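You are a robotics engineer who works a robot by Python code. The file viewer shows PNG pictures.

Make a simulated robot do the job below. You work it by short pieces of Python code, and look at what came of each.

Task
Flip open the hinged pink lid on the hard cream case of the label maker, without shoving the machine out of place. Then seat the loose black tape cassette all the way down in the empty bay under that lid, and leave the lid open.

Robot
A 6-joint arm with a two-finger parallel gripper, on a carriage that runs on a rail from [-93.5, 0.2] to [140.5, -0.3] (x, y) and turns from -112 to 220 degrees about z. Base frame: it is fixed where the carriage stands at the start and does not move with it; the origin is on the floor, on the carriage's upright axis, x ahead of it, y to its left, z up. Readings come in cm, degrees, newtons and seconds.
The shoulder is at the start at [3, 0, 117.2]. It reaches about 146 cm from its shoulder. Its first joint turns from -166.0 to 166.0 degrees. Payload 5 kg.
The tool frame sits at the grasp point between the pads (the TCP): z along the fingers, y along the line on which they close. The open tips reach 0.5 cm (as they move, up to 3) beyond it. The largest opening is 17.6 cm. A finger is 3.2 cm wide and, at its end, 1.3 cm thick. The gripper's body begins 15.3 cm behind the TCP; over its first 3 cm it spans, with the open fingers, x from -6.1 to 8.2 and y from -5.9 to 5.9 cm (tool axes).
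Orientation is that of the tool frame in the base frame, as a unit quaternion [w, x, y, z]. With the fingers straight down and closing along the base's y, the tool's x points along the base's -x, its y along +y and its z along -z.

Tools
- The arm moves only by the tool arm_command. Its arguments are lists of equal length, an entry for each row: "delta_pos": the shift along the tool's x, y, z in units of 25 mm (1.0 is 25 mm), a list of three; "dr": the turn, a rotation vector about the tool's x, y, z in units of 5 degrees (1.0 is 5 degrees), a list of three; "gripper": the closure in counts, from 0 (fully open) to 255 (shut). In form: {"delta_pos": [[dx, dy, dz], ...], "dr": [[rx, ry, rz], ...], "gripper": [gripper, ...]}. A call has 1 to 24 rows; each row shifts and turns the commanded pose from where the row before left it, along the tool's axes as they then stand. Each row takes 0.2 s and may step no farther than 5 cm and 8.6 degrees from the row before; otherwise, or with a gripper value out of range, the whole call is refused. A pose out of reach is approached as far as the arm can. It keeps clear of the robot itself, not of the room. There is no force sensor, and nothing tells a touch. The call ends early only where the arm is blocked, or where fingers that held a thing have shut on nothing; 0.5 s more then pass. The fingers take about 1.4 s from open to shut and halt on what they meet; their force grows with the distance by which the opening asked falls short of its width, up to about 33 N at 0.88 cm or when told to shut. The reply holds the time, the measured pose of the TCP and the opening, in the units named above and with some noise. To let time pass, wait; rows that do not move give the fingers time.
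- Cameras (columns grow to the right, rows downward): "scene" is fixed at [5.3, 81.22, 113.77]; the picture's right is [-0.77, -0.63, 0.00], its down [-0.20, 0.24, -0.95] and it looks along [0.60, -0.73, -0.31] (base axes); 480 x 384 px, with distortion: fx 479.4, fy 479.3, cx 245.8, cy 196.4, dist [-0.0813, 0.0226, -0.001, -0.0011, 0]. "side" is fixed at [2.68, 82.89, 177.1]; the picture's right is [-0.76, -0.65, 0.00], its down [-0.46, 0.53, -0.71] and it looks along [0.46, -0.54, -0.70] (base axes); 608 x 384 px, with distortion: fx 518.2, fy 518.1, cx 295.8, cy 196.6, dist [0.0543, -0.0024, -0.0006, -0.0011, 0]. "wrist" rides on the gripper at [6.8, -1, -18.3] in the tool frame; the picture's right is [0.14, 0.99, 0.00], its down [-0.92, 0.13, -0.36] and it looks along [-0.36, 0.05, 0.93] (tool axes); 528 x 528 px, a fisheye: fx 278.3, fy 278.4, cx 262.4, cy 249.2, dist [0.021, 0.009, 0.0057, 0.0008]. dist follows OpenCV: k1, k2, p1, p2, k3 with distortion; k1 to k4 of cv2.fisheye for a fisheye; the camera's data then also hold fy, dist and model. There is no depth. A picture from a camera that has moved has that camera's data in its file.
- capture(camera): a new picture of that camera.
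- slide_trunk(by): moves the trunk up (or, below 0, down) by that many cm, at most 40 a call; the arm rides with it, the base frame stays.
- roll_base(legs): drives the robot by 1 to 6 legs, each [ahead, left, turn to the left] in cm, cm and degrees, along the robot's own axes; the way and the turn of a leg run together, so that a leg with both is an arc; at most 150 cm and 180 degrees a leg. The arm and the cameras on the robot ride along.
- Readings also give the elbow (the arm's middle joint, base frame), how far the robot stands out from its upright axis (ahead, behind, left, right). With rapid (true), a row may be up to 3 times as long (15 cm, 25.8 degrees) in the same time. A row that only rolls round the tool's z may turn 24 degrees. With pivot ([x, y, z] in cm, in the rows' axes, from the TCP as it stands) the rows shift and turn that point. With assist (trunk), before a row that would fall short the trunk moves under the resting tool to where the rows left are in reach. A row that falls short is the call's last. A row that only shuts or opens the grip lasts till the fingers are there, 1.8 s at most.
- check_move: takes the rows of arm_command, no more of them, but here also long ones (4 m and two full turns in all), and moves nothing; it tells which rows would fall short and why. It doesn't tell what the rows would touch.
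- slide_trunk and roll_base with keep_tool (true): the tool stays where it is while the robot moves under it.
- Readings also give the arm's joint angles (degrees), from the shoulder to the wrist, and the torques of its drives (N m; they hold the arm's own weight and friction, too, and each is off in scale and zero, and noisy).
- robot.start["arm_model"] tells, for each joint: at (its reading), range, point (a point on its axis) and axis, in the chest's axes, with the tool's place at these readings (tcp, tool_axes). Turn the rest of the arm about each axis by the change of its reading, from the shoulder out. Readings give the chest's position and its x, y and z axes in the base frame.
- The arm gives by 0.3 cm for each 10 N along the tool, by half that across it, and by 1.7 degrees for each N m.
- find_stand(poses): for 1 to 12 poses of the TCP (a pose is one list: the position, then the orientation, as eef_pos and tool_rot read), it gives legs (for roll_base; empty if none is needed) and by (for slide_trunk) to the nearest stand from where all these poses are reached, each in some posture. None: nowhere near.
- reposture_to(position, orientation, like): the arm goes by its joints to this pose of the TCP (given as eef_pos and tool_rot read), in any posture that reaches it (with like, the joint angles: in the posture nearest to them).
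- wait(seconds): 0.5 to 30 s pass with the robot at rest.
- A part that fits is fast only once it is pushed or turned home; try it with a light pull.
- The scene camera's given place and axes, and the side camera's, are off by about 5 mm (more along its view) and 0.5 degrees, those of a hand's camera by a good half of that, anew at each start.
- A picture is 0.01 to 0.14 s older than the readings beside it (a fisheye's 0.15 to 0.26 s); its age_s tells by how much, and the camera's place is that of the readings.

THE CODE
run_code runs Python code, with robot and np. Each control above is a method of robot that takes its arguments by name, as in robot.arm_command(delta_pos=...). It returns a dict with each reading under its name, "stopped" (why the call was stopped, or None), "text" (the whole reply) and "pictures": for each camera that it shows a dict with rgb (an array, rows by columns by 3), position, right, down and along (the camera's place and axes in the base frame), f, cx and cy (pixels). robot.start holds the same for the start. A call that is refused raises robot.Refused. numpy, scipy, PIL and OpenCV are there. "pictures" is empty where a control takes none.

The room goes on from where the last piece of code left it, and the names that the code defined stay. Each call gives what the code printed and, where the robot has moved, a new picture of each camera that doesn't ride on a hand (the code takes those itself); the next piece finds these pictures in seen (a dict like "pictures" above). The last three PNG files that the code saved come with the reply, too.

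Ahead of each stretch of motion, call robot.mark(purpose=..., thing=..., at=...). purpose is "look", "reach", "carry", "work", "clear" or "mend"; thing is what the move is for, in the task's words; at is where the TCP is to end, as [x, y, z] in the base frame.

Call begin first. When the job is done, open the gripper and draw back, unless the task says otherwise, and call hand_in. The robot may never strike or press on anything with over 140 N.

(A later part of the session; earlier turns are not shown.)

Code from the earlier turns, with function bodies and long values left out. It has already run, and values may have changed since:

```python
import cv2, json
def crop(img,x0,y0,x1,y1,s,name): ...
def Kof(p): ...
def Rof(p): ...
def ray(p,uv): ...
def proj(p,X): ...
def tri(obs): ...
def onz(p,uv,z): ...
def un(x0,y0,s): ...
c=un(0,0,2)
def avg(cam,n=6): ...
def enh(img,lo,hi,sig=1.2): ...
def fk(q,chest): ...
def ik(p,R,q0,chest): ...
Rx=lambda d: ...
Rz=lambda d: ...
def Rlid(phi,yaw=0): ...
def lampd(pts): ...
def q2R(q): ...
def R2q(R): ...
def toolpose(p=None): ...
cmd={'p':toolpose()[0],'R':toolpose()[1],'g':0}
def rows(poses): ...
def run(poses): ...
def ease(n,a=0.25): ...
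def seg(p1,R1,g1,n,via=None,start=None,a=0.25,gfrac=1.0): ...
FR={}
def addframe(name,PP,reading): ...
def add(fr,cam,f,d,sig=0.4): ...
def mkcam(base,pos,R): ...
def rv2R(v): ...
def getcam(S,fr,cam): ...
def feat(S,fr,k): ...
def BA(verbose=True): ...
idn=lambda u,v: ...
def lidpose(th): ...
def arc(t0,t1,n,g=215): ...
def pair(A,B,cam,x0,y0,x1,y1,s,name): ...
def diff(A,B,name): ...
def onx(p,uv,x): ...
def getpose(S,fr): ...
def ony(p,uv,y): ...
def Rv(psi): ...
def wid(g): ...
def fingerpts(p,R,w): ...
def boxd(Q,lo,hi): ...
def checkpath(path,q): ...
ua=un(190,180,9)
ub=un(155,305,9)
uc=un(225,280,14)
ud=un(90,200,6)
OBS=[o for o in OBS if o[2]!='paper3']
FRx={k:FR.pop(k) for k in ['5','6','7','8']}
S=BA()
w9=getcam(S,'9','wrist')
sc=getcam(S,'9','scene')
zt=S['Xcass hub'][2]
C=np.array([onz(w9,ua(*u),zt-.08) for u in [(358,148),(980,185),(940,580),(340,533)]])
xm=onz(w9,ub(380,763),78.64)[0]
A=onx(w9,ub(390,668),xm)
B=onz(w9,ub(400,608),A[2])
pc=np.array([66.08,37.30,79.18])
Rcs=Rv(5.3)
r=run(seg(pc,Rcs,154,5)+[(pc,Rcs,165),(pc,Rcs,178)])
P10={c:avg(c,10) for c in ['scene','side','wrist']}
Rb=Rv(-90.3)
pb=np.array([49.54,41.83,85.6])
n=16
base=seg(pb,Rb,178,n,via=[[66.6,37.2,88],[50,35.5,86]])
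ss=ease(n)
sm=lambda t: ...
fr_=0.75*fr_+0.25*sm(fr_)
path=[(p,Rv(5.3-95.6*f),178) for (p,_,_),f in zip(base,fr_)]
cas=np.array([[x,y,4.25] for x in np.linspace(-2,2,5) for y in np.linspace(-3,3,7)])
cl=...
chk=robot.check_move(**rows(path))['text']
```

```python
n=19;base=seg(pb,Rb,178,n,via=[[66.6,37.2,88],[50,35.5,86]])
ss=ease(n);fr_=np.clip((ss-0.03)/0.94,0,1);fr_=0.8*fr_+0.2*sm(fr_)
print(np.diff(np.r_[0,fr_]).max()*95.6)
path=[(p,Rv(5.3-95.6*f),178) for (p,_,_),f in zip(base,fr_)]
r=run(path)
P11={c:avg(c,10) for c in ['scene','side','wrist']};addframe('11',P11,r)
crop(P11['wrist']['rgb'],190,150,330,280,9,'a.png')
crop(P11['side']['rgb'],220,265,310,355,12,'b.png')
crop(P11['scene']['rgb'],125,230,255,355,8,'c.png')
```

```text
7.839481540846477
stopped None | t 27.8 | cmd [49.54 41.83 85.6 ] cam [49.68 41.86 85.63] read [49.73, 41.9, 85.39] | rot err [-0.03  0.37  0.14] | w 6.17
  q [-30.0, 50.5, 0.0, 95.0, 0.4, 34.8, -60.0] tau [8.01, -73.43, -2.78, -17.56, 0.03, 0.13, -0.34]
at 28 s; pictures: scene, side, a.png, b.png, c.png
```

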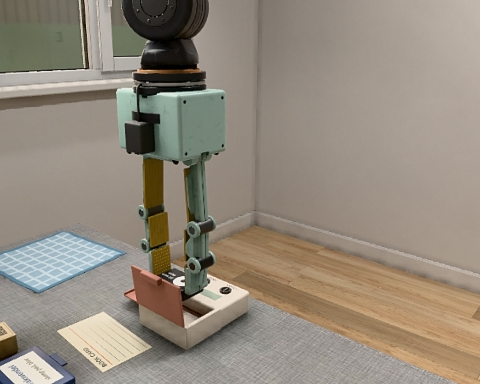

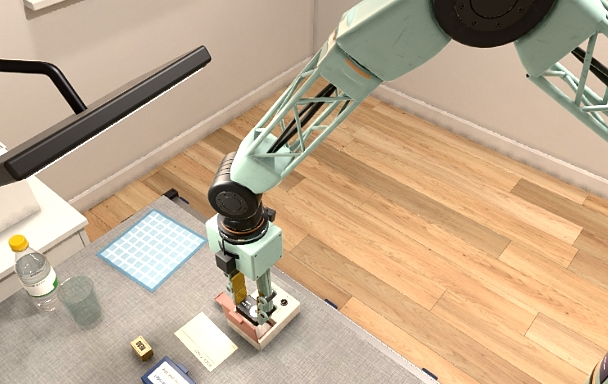

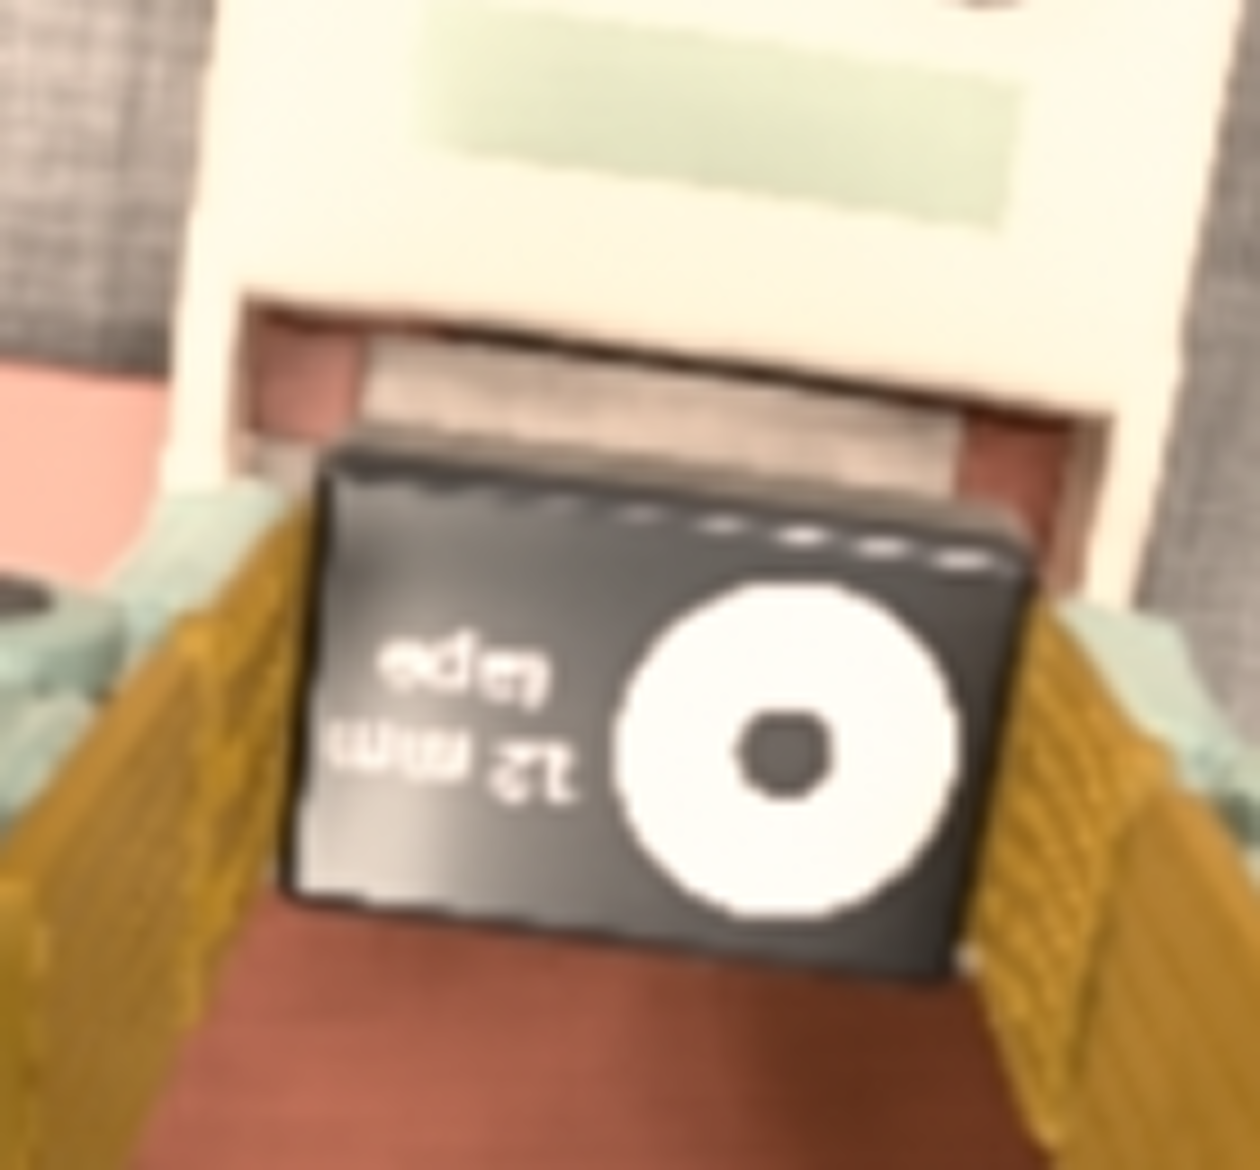

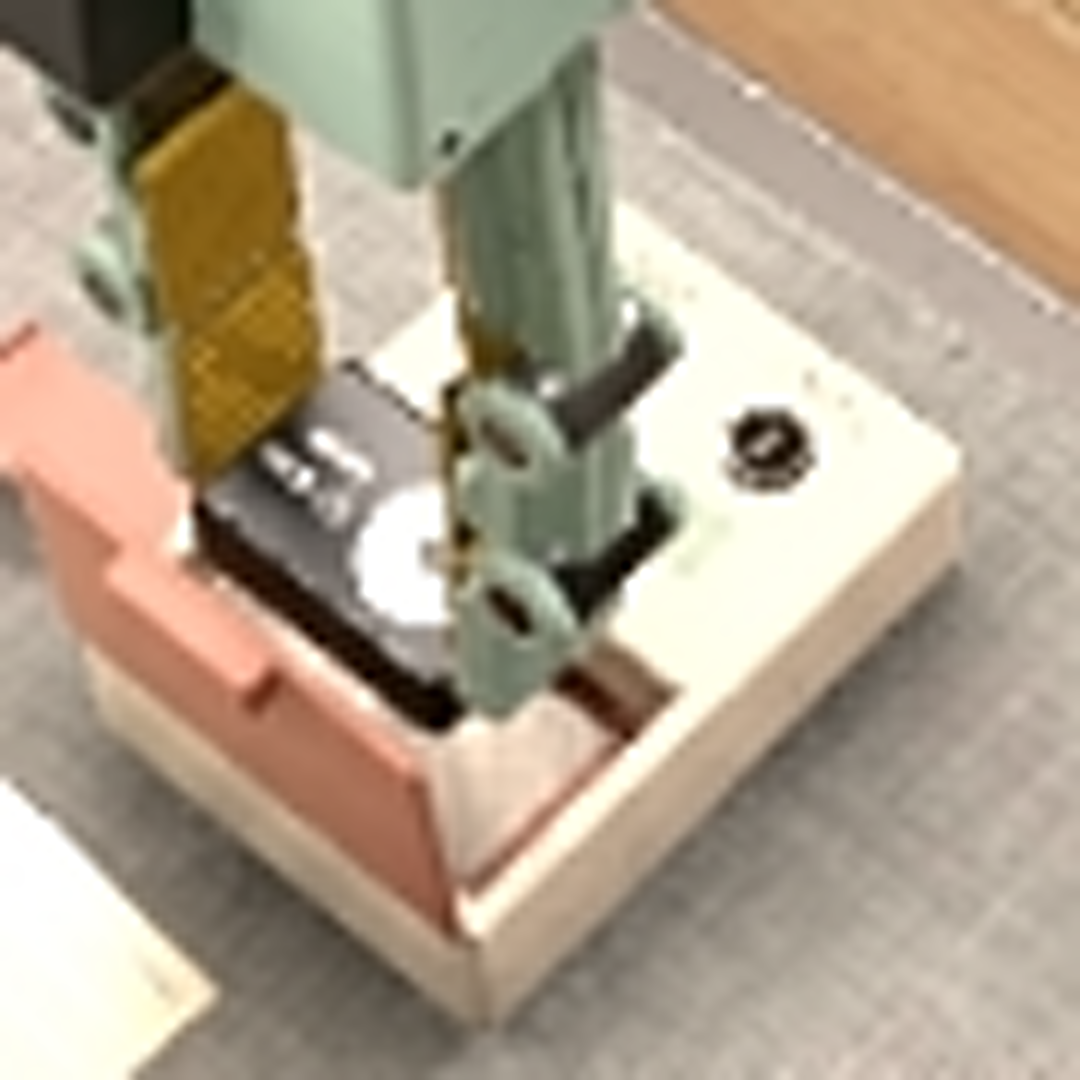

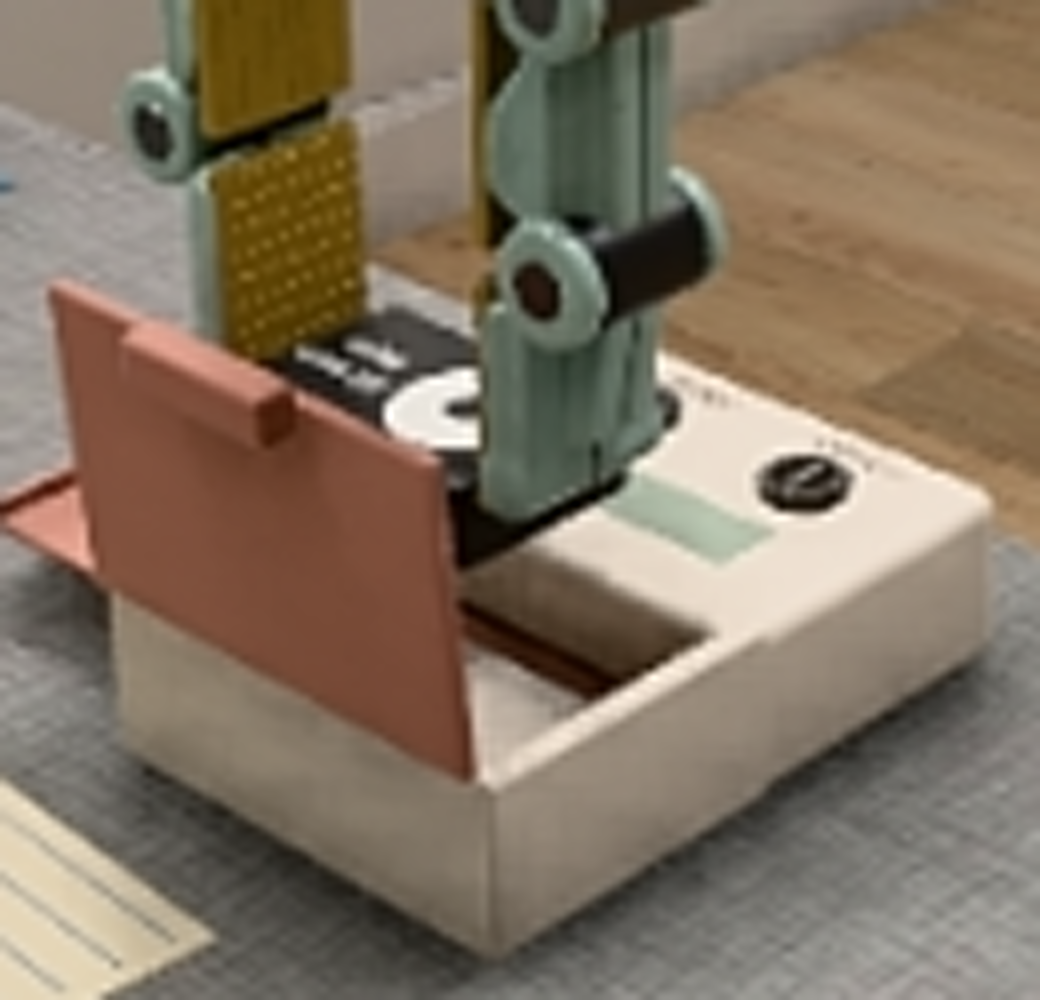

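```python
from scipy.ndimage import map_coordinates
def edge(cam,A,B,nrm,half=0.35,ch=None,n=15,sign=0):
    # sub-pixel edge offset along nrm for points between A and B (world)
    img=cam['rgb'].astype(float);g=img.mean(2) if ch is None else img[...,ch]
    ts=np.linspace(-half,half,71);out=[]
    for X in np.linspace(A,B,n):
        uv=proj(cam,X+ts[:,None]*np.array(nrm));v=map_coordinates(g,[uv[:,1],uv[:,0]],order=3)
        d=np.gradient(v);d=np.abs(d) if sign==0 else d*sign
        i=d.argmax();m=(d>0.6*d[i])&(np.abs(ts-ts[i])<.12);out.append(X+np.array(nrm)*(ts[m]*d[m]).sum()/d[m].sum())
    return np.array(out)
def rep(nm,E,ax):
    o=1-ax;k=np.polyfit(E[:,o],E[:,ax],1);print(nm,'xy'[ax],'%.3f'%E[:,ax].mean(),'yaw %.2f'%(np.degrees(np.arctan(k[0]))*(1 if ax==1 else -1)),'sd %.3f'%np.std(E[:,ax]-np.polyval(k,E[:,o])));return E[:,ax].mean()
w11=getcam(S,'11','wrist');p11,R11=getpose(S,'11');p10,_=getpose(S,'10');print(p11,p10,w11['position'])
zc=76.68+p11[2]-p10[2]
X=[1,0,0];Y=[0,1,0]
rep('rim front',edge(w11,[45.8,39.12,78.66],[53.6,39.12,78.66],Y,sign=-1,n=40),1)
a1=rep('rim +x',edge(w11,[54.07,39.4,78.66],[54.07,40.4,78.66],X,half=.2,sign=1),0)
a2=rep('rim -x',edge(w11,[45.3,39.4,78.66],[45.3,40.7,78.66],X,half=.2,sign=-1),0);print((a1+a2)/2,a1-a2)
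a1=rep('out +x',edge(w11,[54.7,35,78.6],[54.7,38,78.6],X,sign=-1),0)
a2=rep('out -x',edge(w11,[44.6,35,78.6],[44.6,38,78.6],X,sign=1),0);print((a1+a2)/2,a1-a2)
a1=rep('guide +x',edge(w11,[52.9,40.0,76.75],[52.9,40.6,76.75],X,sign=-1,ch=1),0)
a2=rep('guide -x',edge(w11,[46.5,40.0,76.75],[46.5,40.6,76.75],X,sign=1,ch=1),0);print((a1+a2)/2,a1-a2)
rep('guide front foot',edge(w11,[47,39.7,76.5],[52.4,39.7,76.5],Y,sign=1,n=30),1)
a1=rep('cas +x',edge(w11,[52.7,40.6,zc-.1],[52.7,43,zc-.1],X,sign=1,ch=0),0)
a2=rep('cas -x',edge(w11,[46.7,40.6,zc-.1],[46.7,43,zc-.1],X,half=.2,sign=-1,ch=0),0);print((a1+a2)/2,a1-a2)
a1=rep('cas front bottom',edge(w11,[47.2,39.85,zc-1.65],[52.2,39.85,zc-1.65],Y,half=.25,sign=-1,n=30),1)
# rear edge from the picture on the table (same place in the hand)
w10=dict(w11);w10['rgb']=P10['wrist']['rgb']
a2=rep('cas rear top',edge(w10,[47.2,43.85,zc-.1],[52.2,43.85,zc-.1],Y,sign=1,n=30),1);print((a1+a2)/2,a2-a1)
print('--- from picture 9')
a1=rep('rim front',edge(w9,[45.8,39.12,78.66],[53.6,39.12,78.66],Y,sign=-1,n=30),1)
a2=rep('rim back',edge(w9,[45.8,44.57,78.66],[53.6,44.57,78.66],Y,half=.25,sign=1,n=30),1);print((a1+a2)/2,a2-a1)
a1=rep('g front',edge(w9,[47.2,39.64,76.8],[52,39.64,76.8],Y,sign=1,n=30,ch=1),1)
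a2=rep('g back',edge(w9,[47.2,44.1,76.5],[52,44.1,76.5],Y,sign=-1,n=30,ch=1),1);print((a1+a2)/2,a2-a1)
s11=un(125,230,8)
print('guide top',ony(sc,s11(540,643),39.12),'foot',ony(sc,s11(540,676),39.6),'mid',ony(sc,s11(540,660),39.6))
u11=un(190,150,9)
print('finger outer',onz(w11,u11(172,492),p11[2]-2.4),onz(w11,u11(1178,630),p11[2]-2.4))
```

```text
[49.75 41.85 85.53] [66.15 37.36 79.15] [ 50.62  35.3  103.36]
rim front y 39.221 yaw -0.33 sd 0.012
rim +x x 54.190 yaw -1.31 sd 0.006
rim -x x 45.367 yaw -1.20 sd 0.010
49.778514720288115 8.82264094140799
out +x x 54.747 yaw -0.57 sd 0.016
out -x x 44.826 yaw -0.55 sd 0.011
49.78648773945865 9.920503269424117
guide +x x 53.002 yaw -7.06 sd 0.005
guide -x x 46.591 yaw -0.34 sd 0.010
49.79643841518937 6.41129588560846
guide front foot y 39.798 yaw -0.34 sd 0.010
cas +x x 52.808 yaw -0.46 sd 0.012
cas -x x 46.688 yaw -0.27 sd 0.009
49.747629259709285 6.120204836348762
cas front bottom y 39.799 yaw 0.42 sd 0.108
cas rear top y 43.844 yaw -0.61 sd 0.012
41.82144304278742 4.0450502581406695
--- from picture 9
rim front y 39.180 yaw -0.11 sd 0.015
rim back y 44.558 yaw 0.03 sd 0.021
41.86906119151511 5.378801040526497
g front y 39.604 yaw 0.19 sd 0.012
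g back y 44.135 yaw -0.06 sd 0.019
41.869560933327655 4.530494745576135
guide top [49.72 39.12 76.66] foot [49.24 39.6  76.37] mid [49.22 39.6  76.72]
finger outer [53.96 40.2  83.13] [45.42 40.24 83.13]
at 28 s; pictures: none, as the robot has not moved
```

```python
r=run(seg(pb+[0.04,0.12,-3.8],Rb,178,7))
P12={c:avg(c,10) for c in ['scene','side','wrist']};addframe('12',P12,r)
def align(fr):
    w=getcam(S,fr,'wrist');p,R=getpose(S,fr);zc=76.68+p[2]-p10[2];print('pose',p)
    f=rep('rim front',edge(w,[45.7,39.15,78.66],[53.8,39.15,78.66],Y,half=.25,sign=-1,n=40),1)
    a1=rep('out +x',edge(w,[54.7,35,78.6],[54.7,38,78.6],X,sign=-1),0)
    a2=rep('out -x',edge(w,[44.7,35,78.6],[44.7,38,78.6],X,sign=1),0)
    cc=p+R@R11.T@(np.array([49.748,41.82,76.68+p11[2]-p10[2]])-p11)
    print('bay centre',(a1+a2)/2,f+2.72,'cassette',cc)
align('12')
crop(P12['wrist']['rgb'],185,160,335,290,8,'a.png')
crop(P12['side']['rgb'],220,265,310,355,12,'b.png')
crop(P12['scene']['rgb'],135,260,235,345,12,'c.png')
```

```text
stopped None | t 29.5 | cmd [49.58 41.95 81.8 ] cam [49.64 42.   81.72] read [49.76, 42.21, 81.84] | rot err [-0.03 -0.14  0.19] | w 6.17
  q [-30.2, 53.0, 0.0, 95.3, -0.2, 31.7, -59.3] tau [8.35, -74.72, -2.64, -16.42, 0.15, -0.09, -0.36]
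pose [49.74 42.08 81.8 ]
rim front y 39.148 yaw -0.39 sd 0.008
out +x x 54.592 yaw -0.47 sd 0.017
out -x x 44.719 yaw -0.57 sd 0.009
bay centre 49.65561759447136 41.86823498429571 cassette [49.76 42.04 79.32]
at 30 s; pictures: scene, side, a.png, b.png, c.png
```

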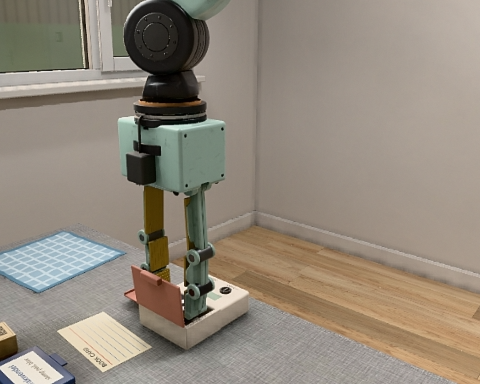

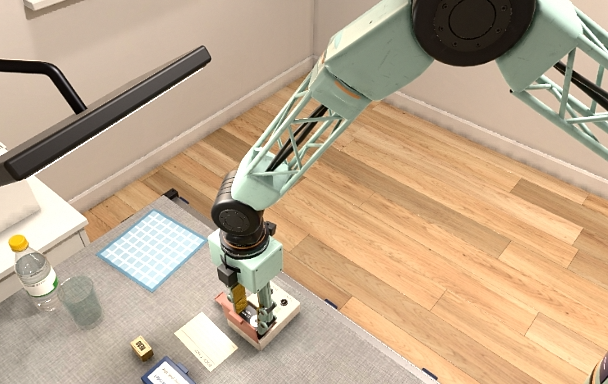

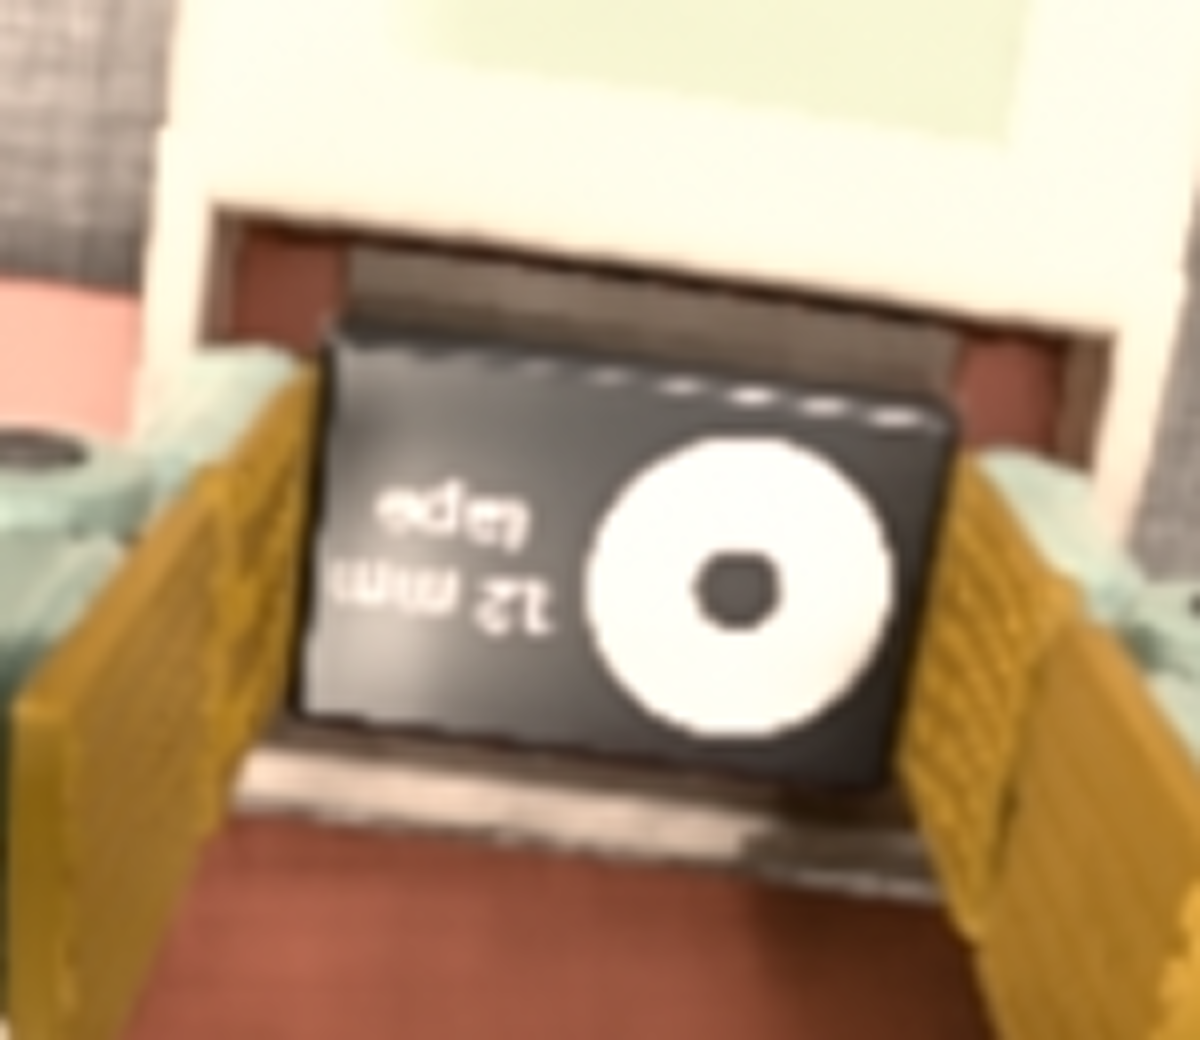

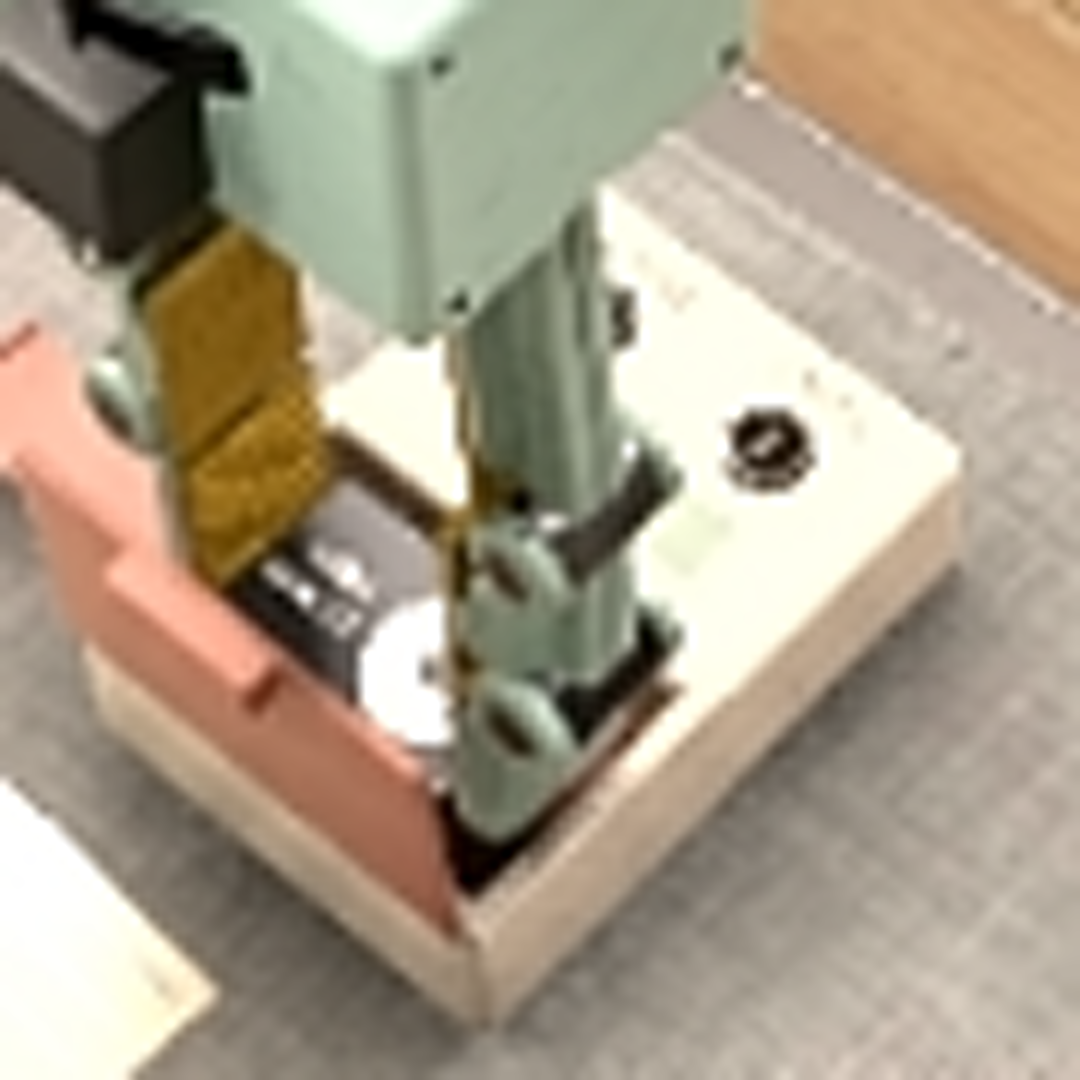

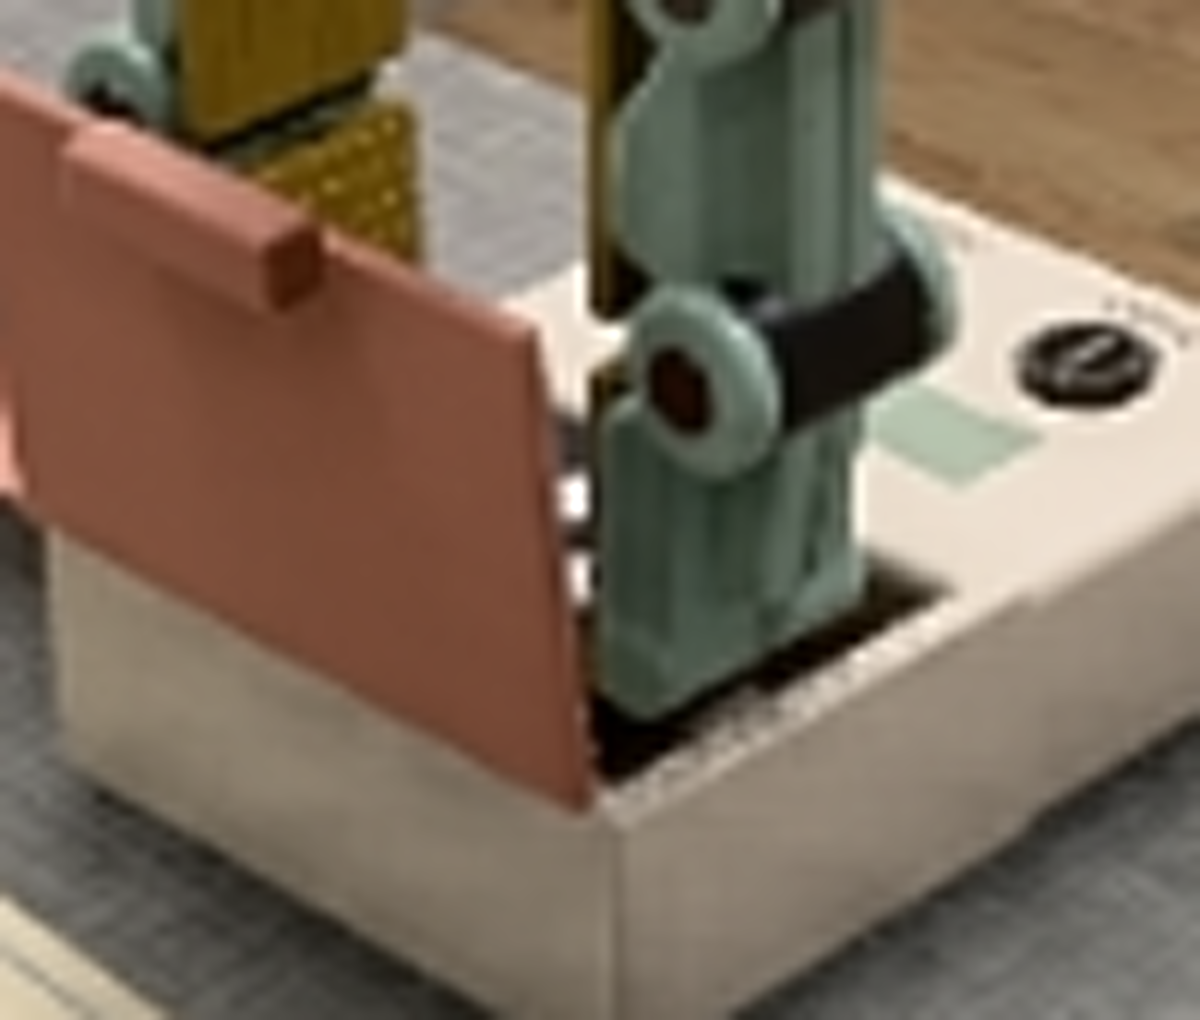

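```python
w12=getcam(S,'12','wrist')
yb=rep('rim back',edge(w12,[49,44.57,78.66],[52.8,44.57,78.66],Y,half=.25,sign=1,n=30),1)
dy=float(np.clip((yb+39.148)/2-42.04,-0.19,-0.12));print(dy)
p1_=cmd['p']+[-0.10,dy,-0.15];p2_=p1_+[0,0,-0.52]
r=run([(p1_,Rb,178),((p1_+p2_)/2,Rb,178),(p2_,Rb,178)])
P13={c:avg(c,10) for c in ['scene','side','wrist']};addframe('13',P13,r)
align('13')
crop(P13['wrist']['rgb'],185,160,335,290,8,'a.png')
diff(P13,P12,'b.png')
crop(P13['scene']['rgb'],135,260,235,345,12,'c.png')
```

```text
rim back y 44.635 yaw -0.22 sd 0.008
-0.14856657519798233
stopped None | t 30.6 | cmd [49.48 41.8  81.13] cam [49.57 41.93 81.07] read [49.62, 41.9, 81.04] | rot err [-0.03 -0.2   0.14] | w 6.17
  q [-30.2, 53.4, 0.0, 95.5, -0.2, 31.0, -59.4] tau [8.04, -75.88, -3.11, -16.14, 0.03, 0.04, -0.35]
pose [49.64 41.89 81.07]
rim front y 39.081 yaw -0.29 sd 0.011
out +x x 54.601 yaw -0.64 sd 0.010
out -x x 44.726 yaw -0.60 sd 0.008
bay centre 49.66377991417981 41.800906297625275 cassette [49.66 41.86 78.6 ]
at 31 s; pictures: scene, side, a.png, b.png, c.png
```

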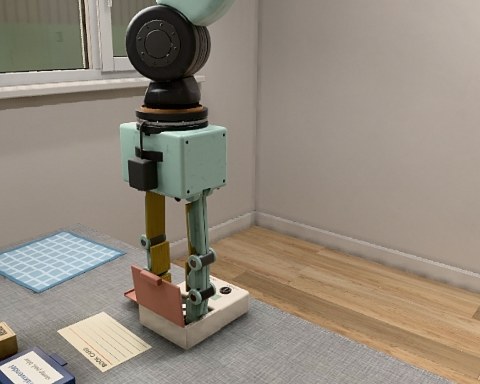

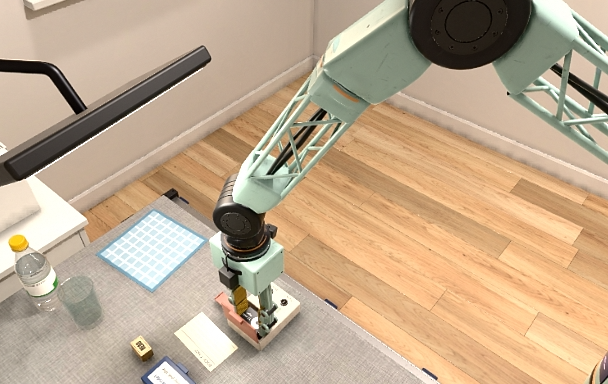

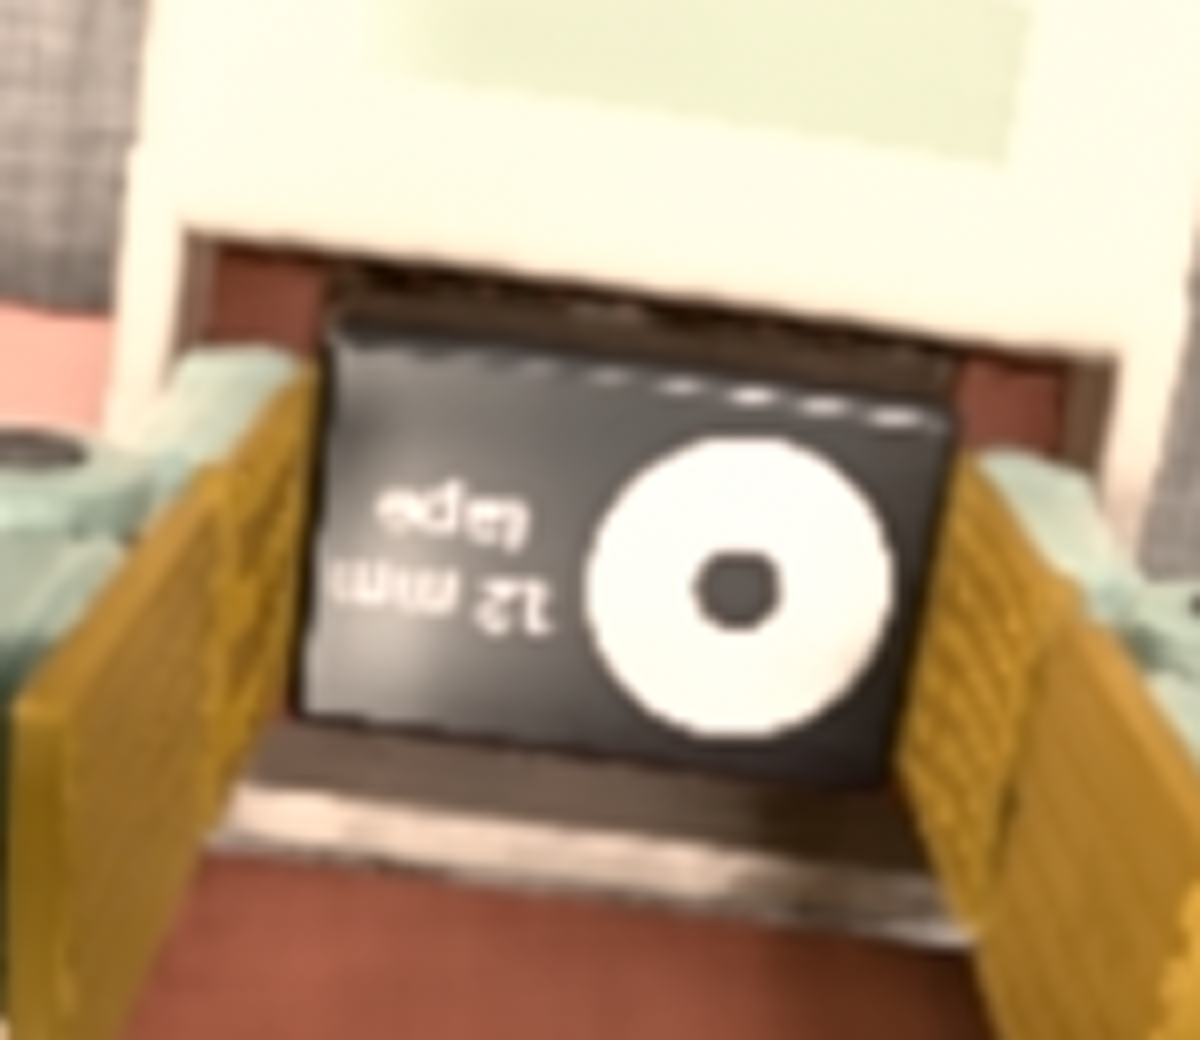

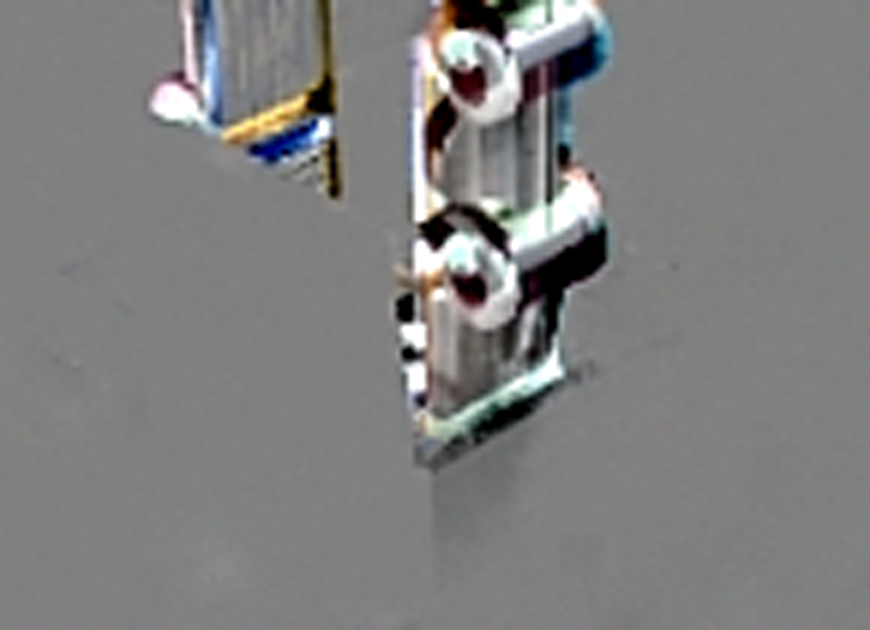

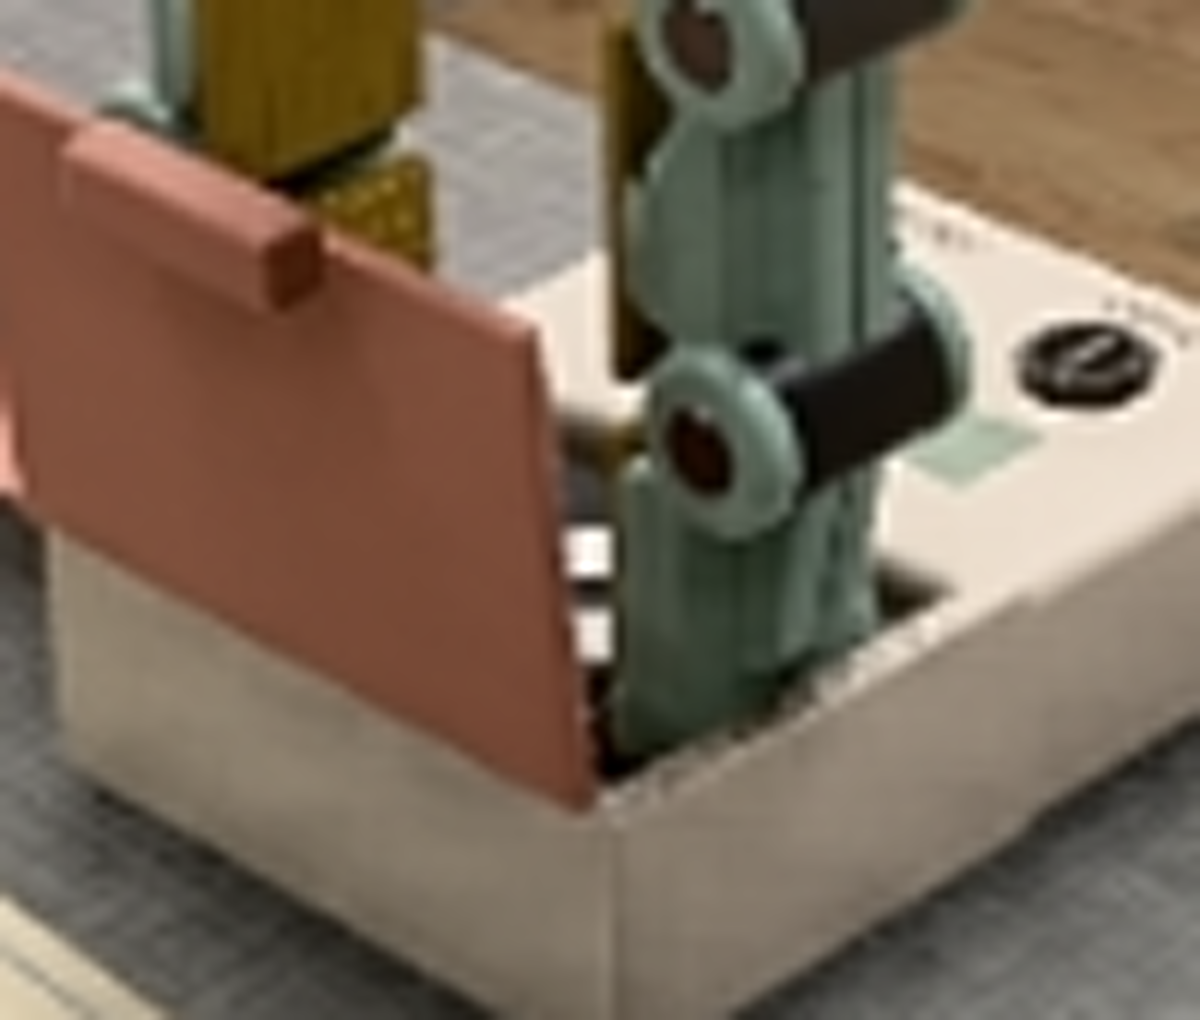

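```python
p3_=cmd['p']+[0,-0.01,-0.3]
r=run(seg(p3_,Rb,178,2))
P14={c:avg(c,10) for c in ['scene','side','wrist']};addframe('14',P14,r)
align('14')
crop(P14['wrist']['rgb'],185,160,335,290,8,'a.png')
diff(P14,P13,'b.png')
crop(P14['scene']['rgb'],135,260,235,345,12,'c.png')
def shift(A,B,box):
    x0,y0,x1,y1=box;ga=cv2.cvtColor(A,cv2.COLOR_RGB2GRAY).astype(np.float32);gb=cv2.cvtColor(B,cv2.COLOR_RGB2GRAY).astype(np.float32)
    W=np.array([[1,0,x0],[0,1,y0]],np.float32);cc,W=cv2.findTransformECC(ga[y0:y1,x0:x1],gb,W,cv2.MOTION_TRANSLATION,(3,200,1e-6),None,3);return W[:,2]-[x0,y0],cc
print('hand px shift',shift(P13['scene']['rgb'],P14['scene']['rgb'],(186,245,220,270)),'expected',np.diff(proj(sc,[[45,42,87.6],[45,42,87.3]]),axis=0))
```

```text
stopped None | t 31.2 | cmd [49.48 41.79 80.83] cam [49.61 41.89 80.76] read [49.55, 42.02, 80.79] | rot err [-0.01 -0.17  0.32] | w 6.17
  q [-30.2, 53.6, 0.0, 95.5, -0.2, 30.8, -59.4] tau [7.5, -76.32, -2.48, -15.98, -0.01, -0.03, -0.41]
pose [49.62 41.93 80.79]
rim front y 39.115 yaw -0.09 sd 0.009
out +x x 54.600 yaw -0.28 sd 0.013
out -x x 44.747 yaw -0.40 sd 0.007
bay centre 49.67305406447554 41.834771908594625 cassette [49.65 41.89 78.32]
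hand px shift (array([0.08, 1.96]), 0.9935188530866318) expected [[0.04 2.09]]
at 31 s; pictures: scene, side, a.png, b.png, c.png
```

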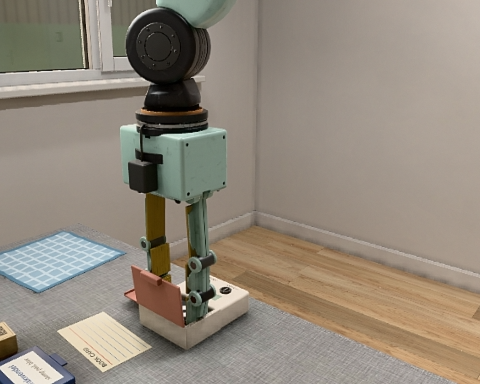

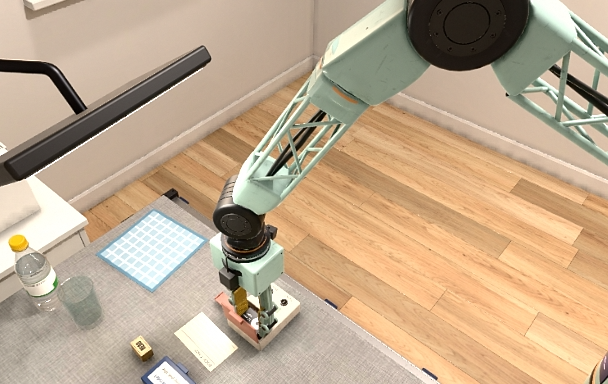

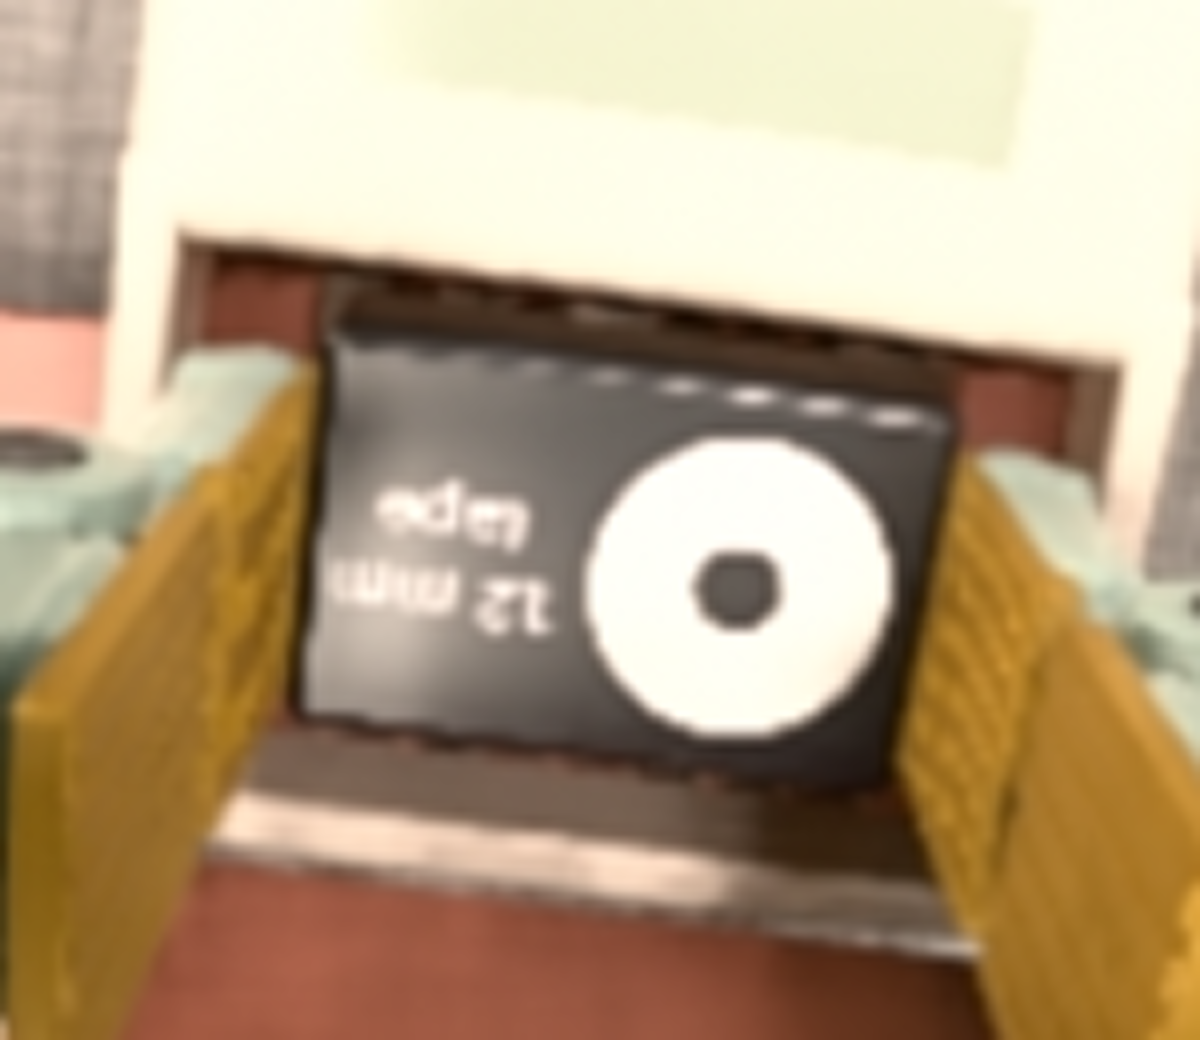

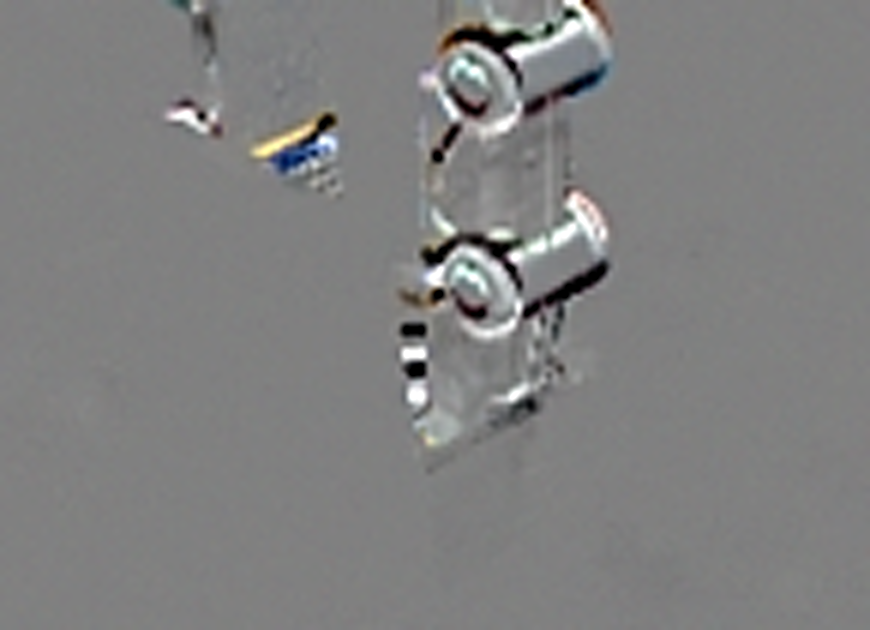

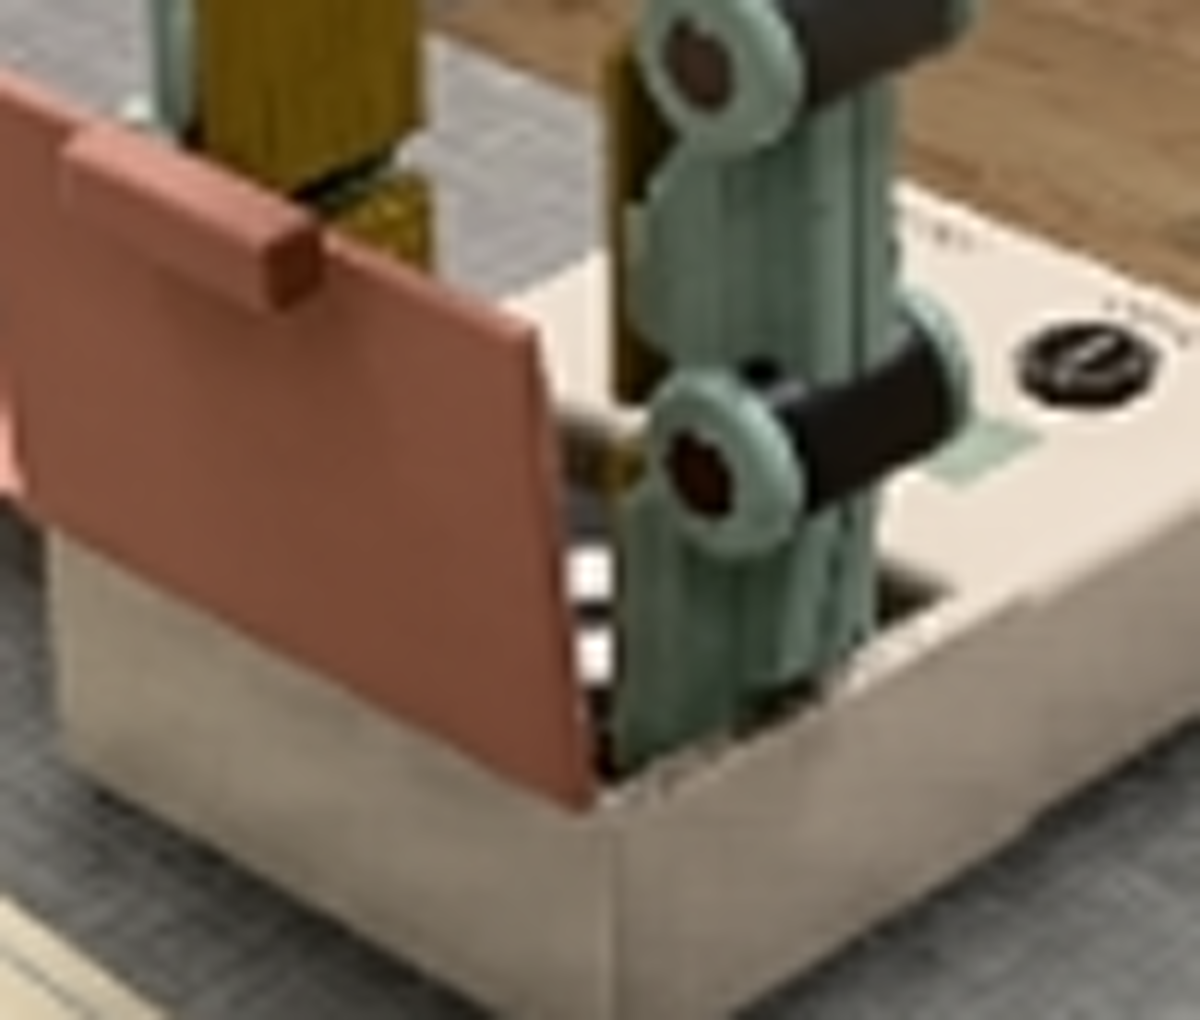

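```python
p4_=cmd['p']+[0,0,-0.36]
robot.mark(purpose='work',thing='black tape cassette',at=(p4_+[0.12,0.1,-0.05]).tolist())
r=run(seg(p4_,Rb,178,2))
P15={c:avg(c,10) for c in ['scene','side','wrist']};addframe('15',P15,r)
align('15')
crop(P15['wrist']['rgb'],185,160,335,290,8,'a.png')
diff(P15,P14,'b.png')
crop(P15['scene']['rgb'],135,260,235,345,12,'c.png')
print('hand px shift',shift(P14['scene']['rgb'],P15['scene']['rgb'],(186,247,220,272)),'expected',np.diff(proj(sc,[[45,42,87.3],[45,42,86.94]]),axis=0))
print('cassette in hand',shift(P14['wrist']['rgb'],P15['wrist']['rgb'],(228,210,298,254)))
```

```text
stopped None | t 31.8 | cmd [49.48 41.79 80.47] cam [49.58 41.94 80.55] read [49.62, 41.95, 80.52] | rot err [-0.03 -0.06  0.24] | w 6.22
  q [-30.2, 53.8, 0.0, 95.4, -0.1, 30.8, -59.4] tau [8.59, -69.57, -2.49, -15.57, 0.04, -0.04, -0.38]
pose [49.64 41.92 80.55]
rim front y 39.117 yaw -0.26 sd 0.011
out +x x 54.603 yaw -0.35 sd 0.013
out -x x 44.734 yaw -0.37 sd 0.008
bay centre 49.66888206470766 41.837266795285196 cassette [49.66 41.88 78.08]
hand px shift (array([0.12, 1.21]), 0.992755605553713) expected [[0.05 2.5 ]]
cassette in hand (array([-0.02, -0.02]), 0.9985589359133249)
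at 32 s; pictures: scene, side, a.png, b.png, c.png
```

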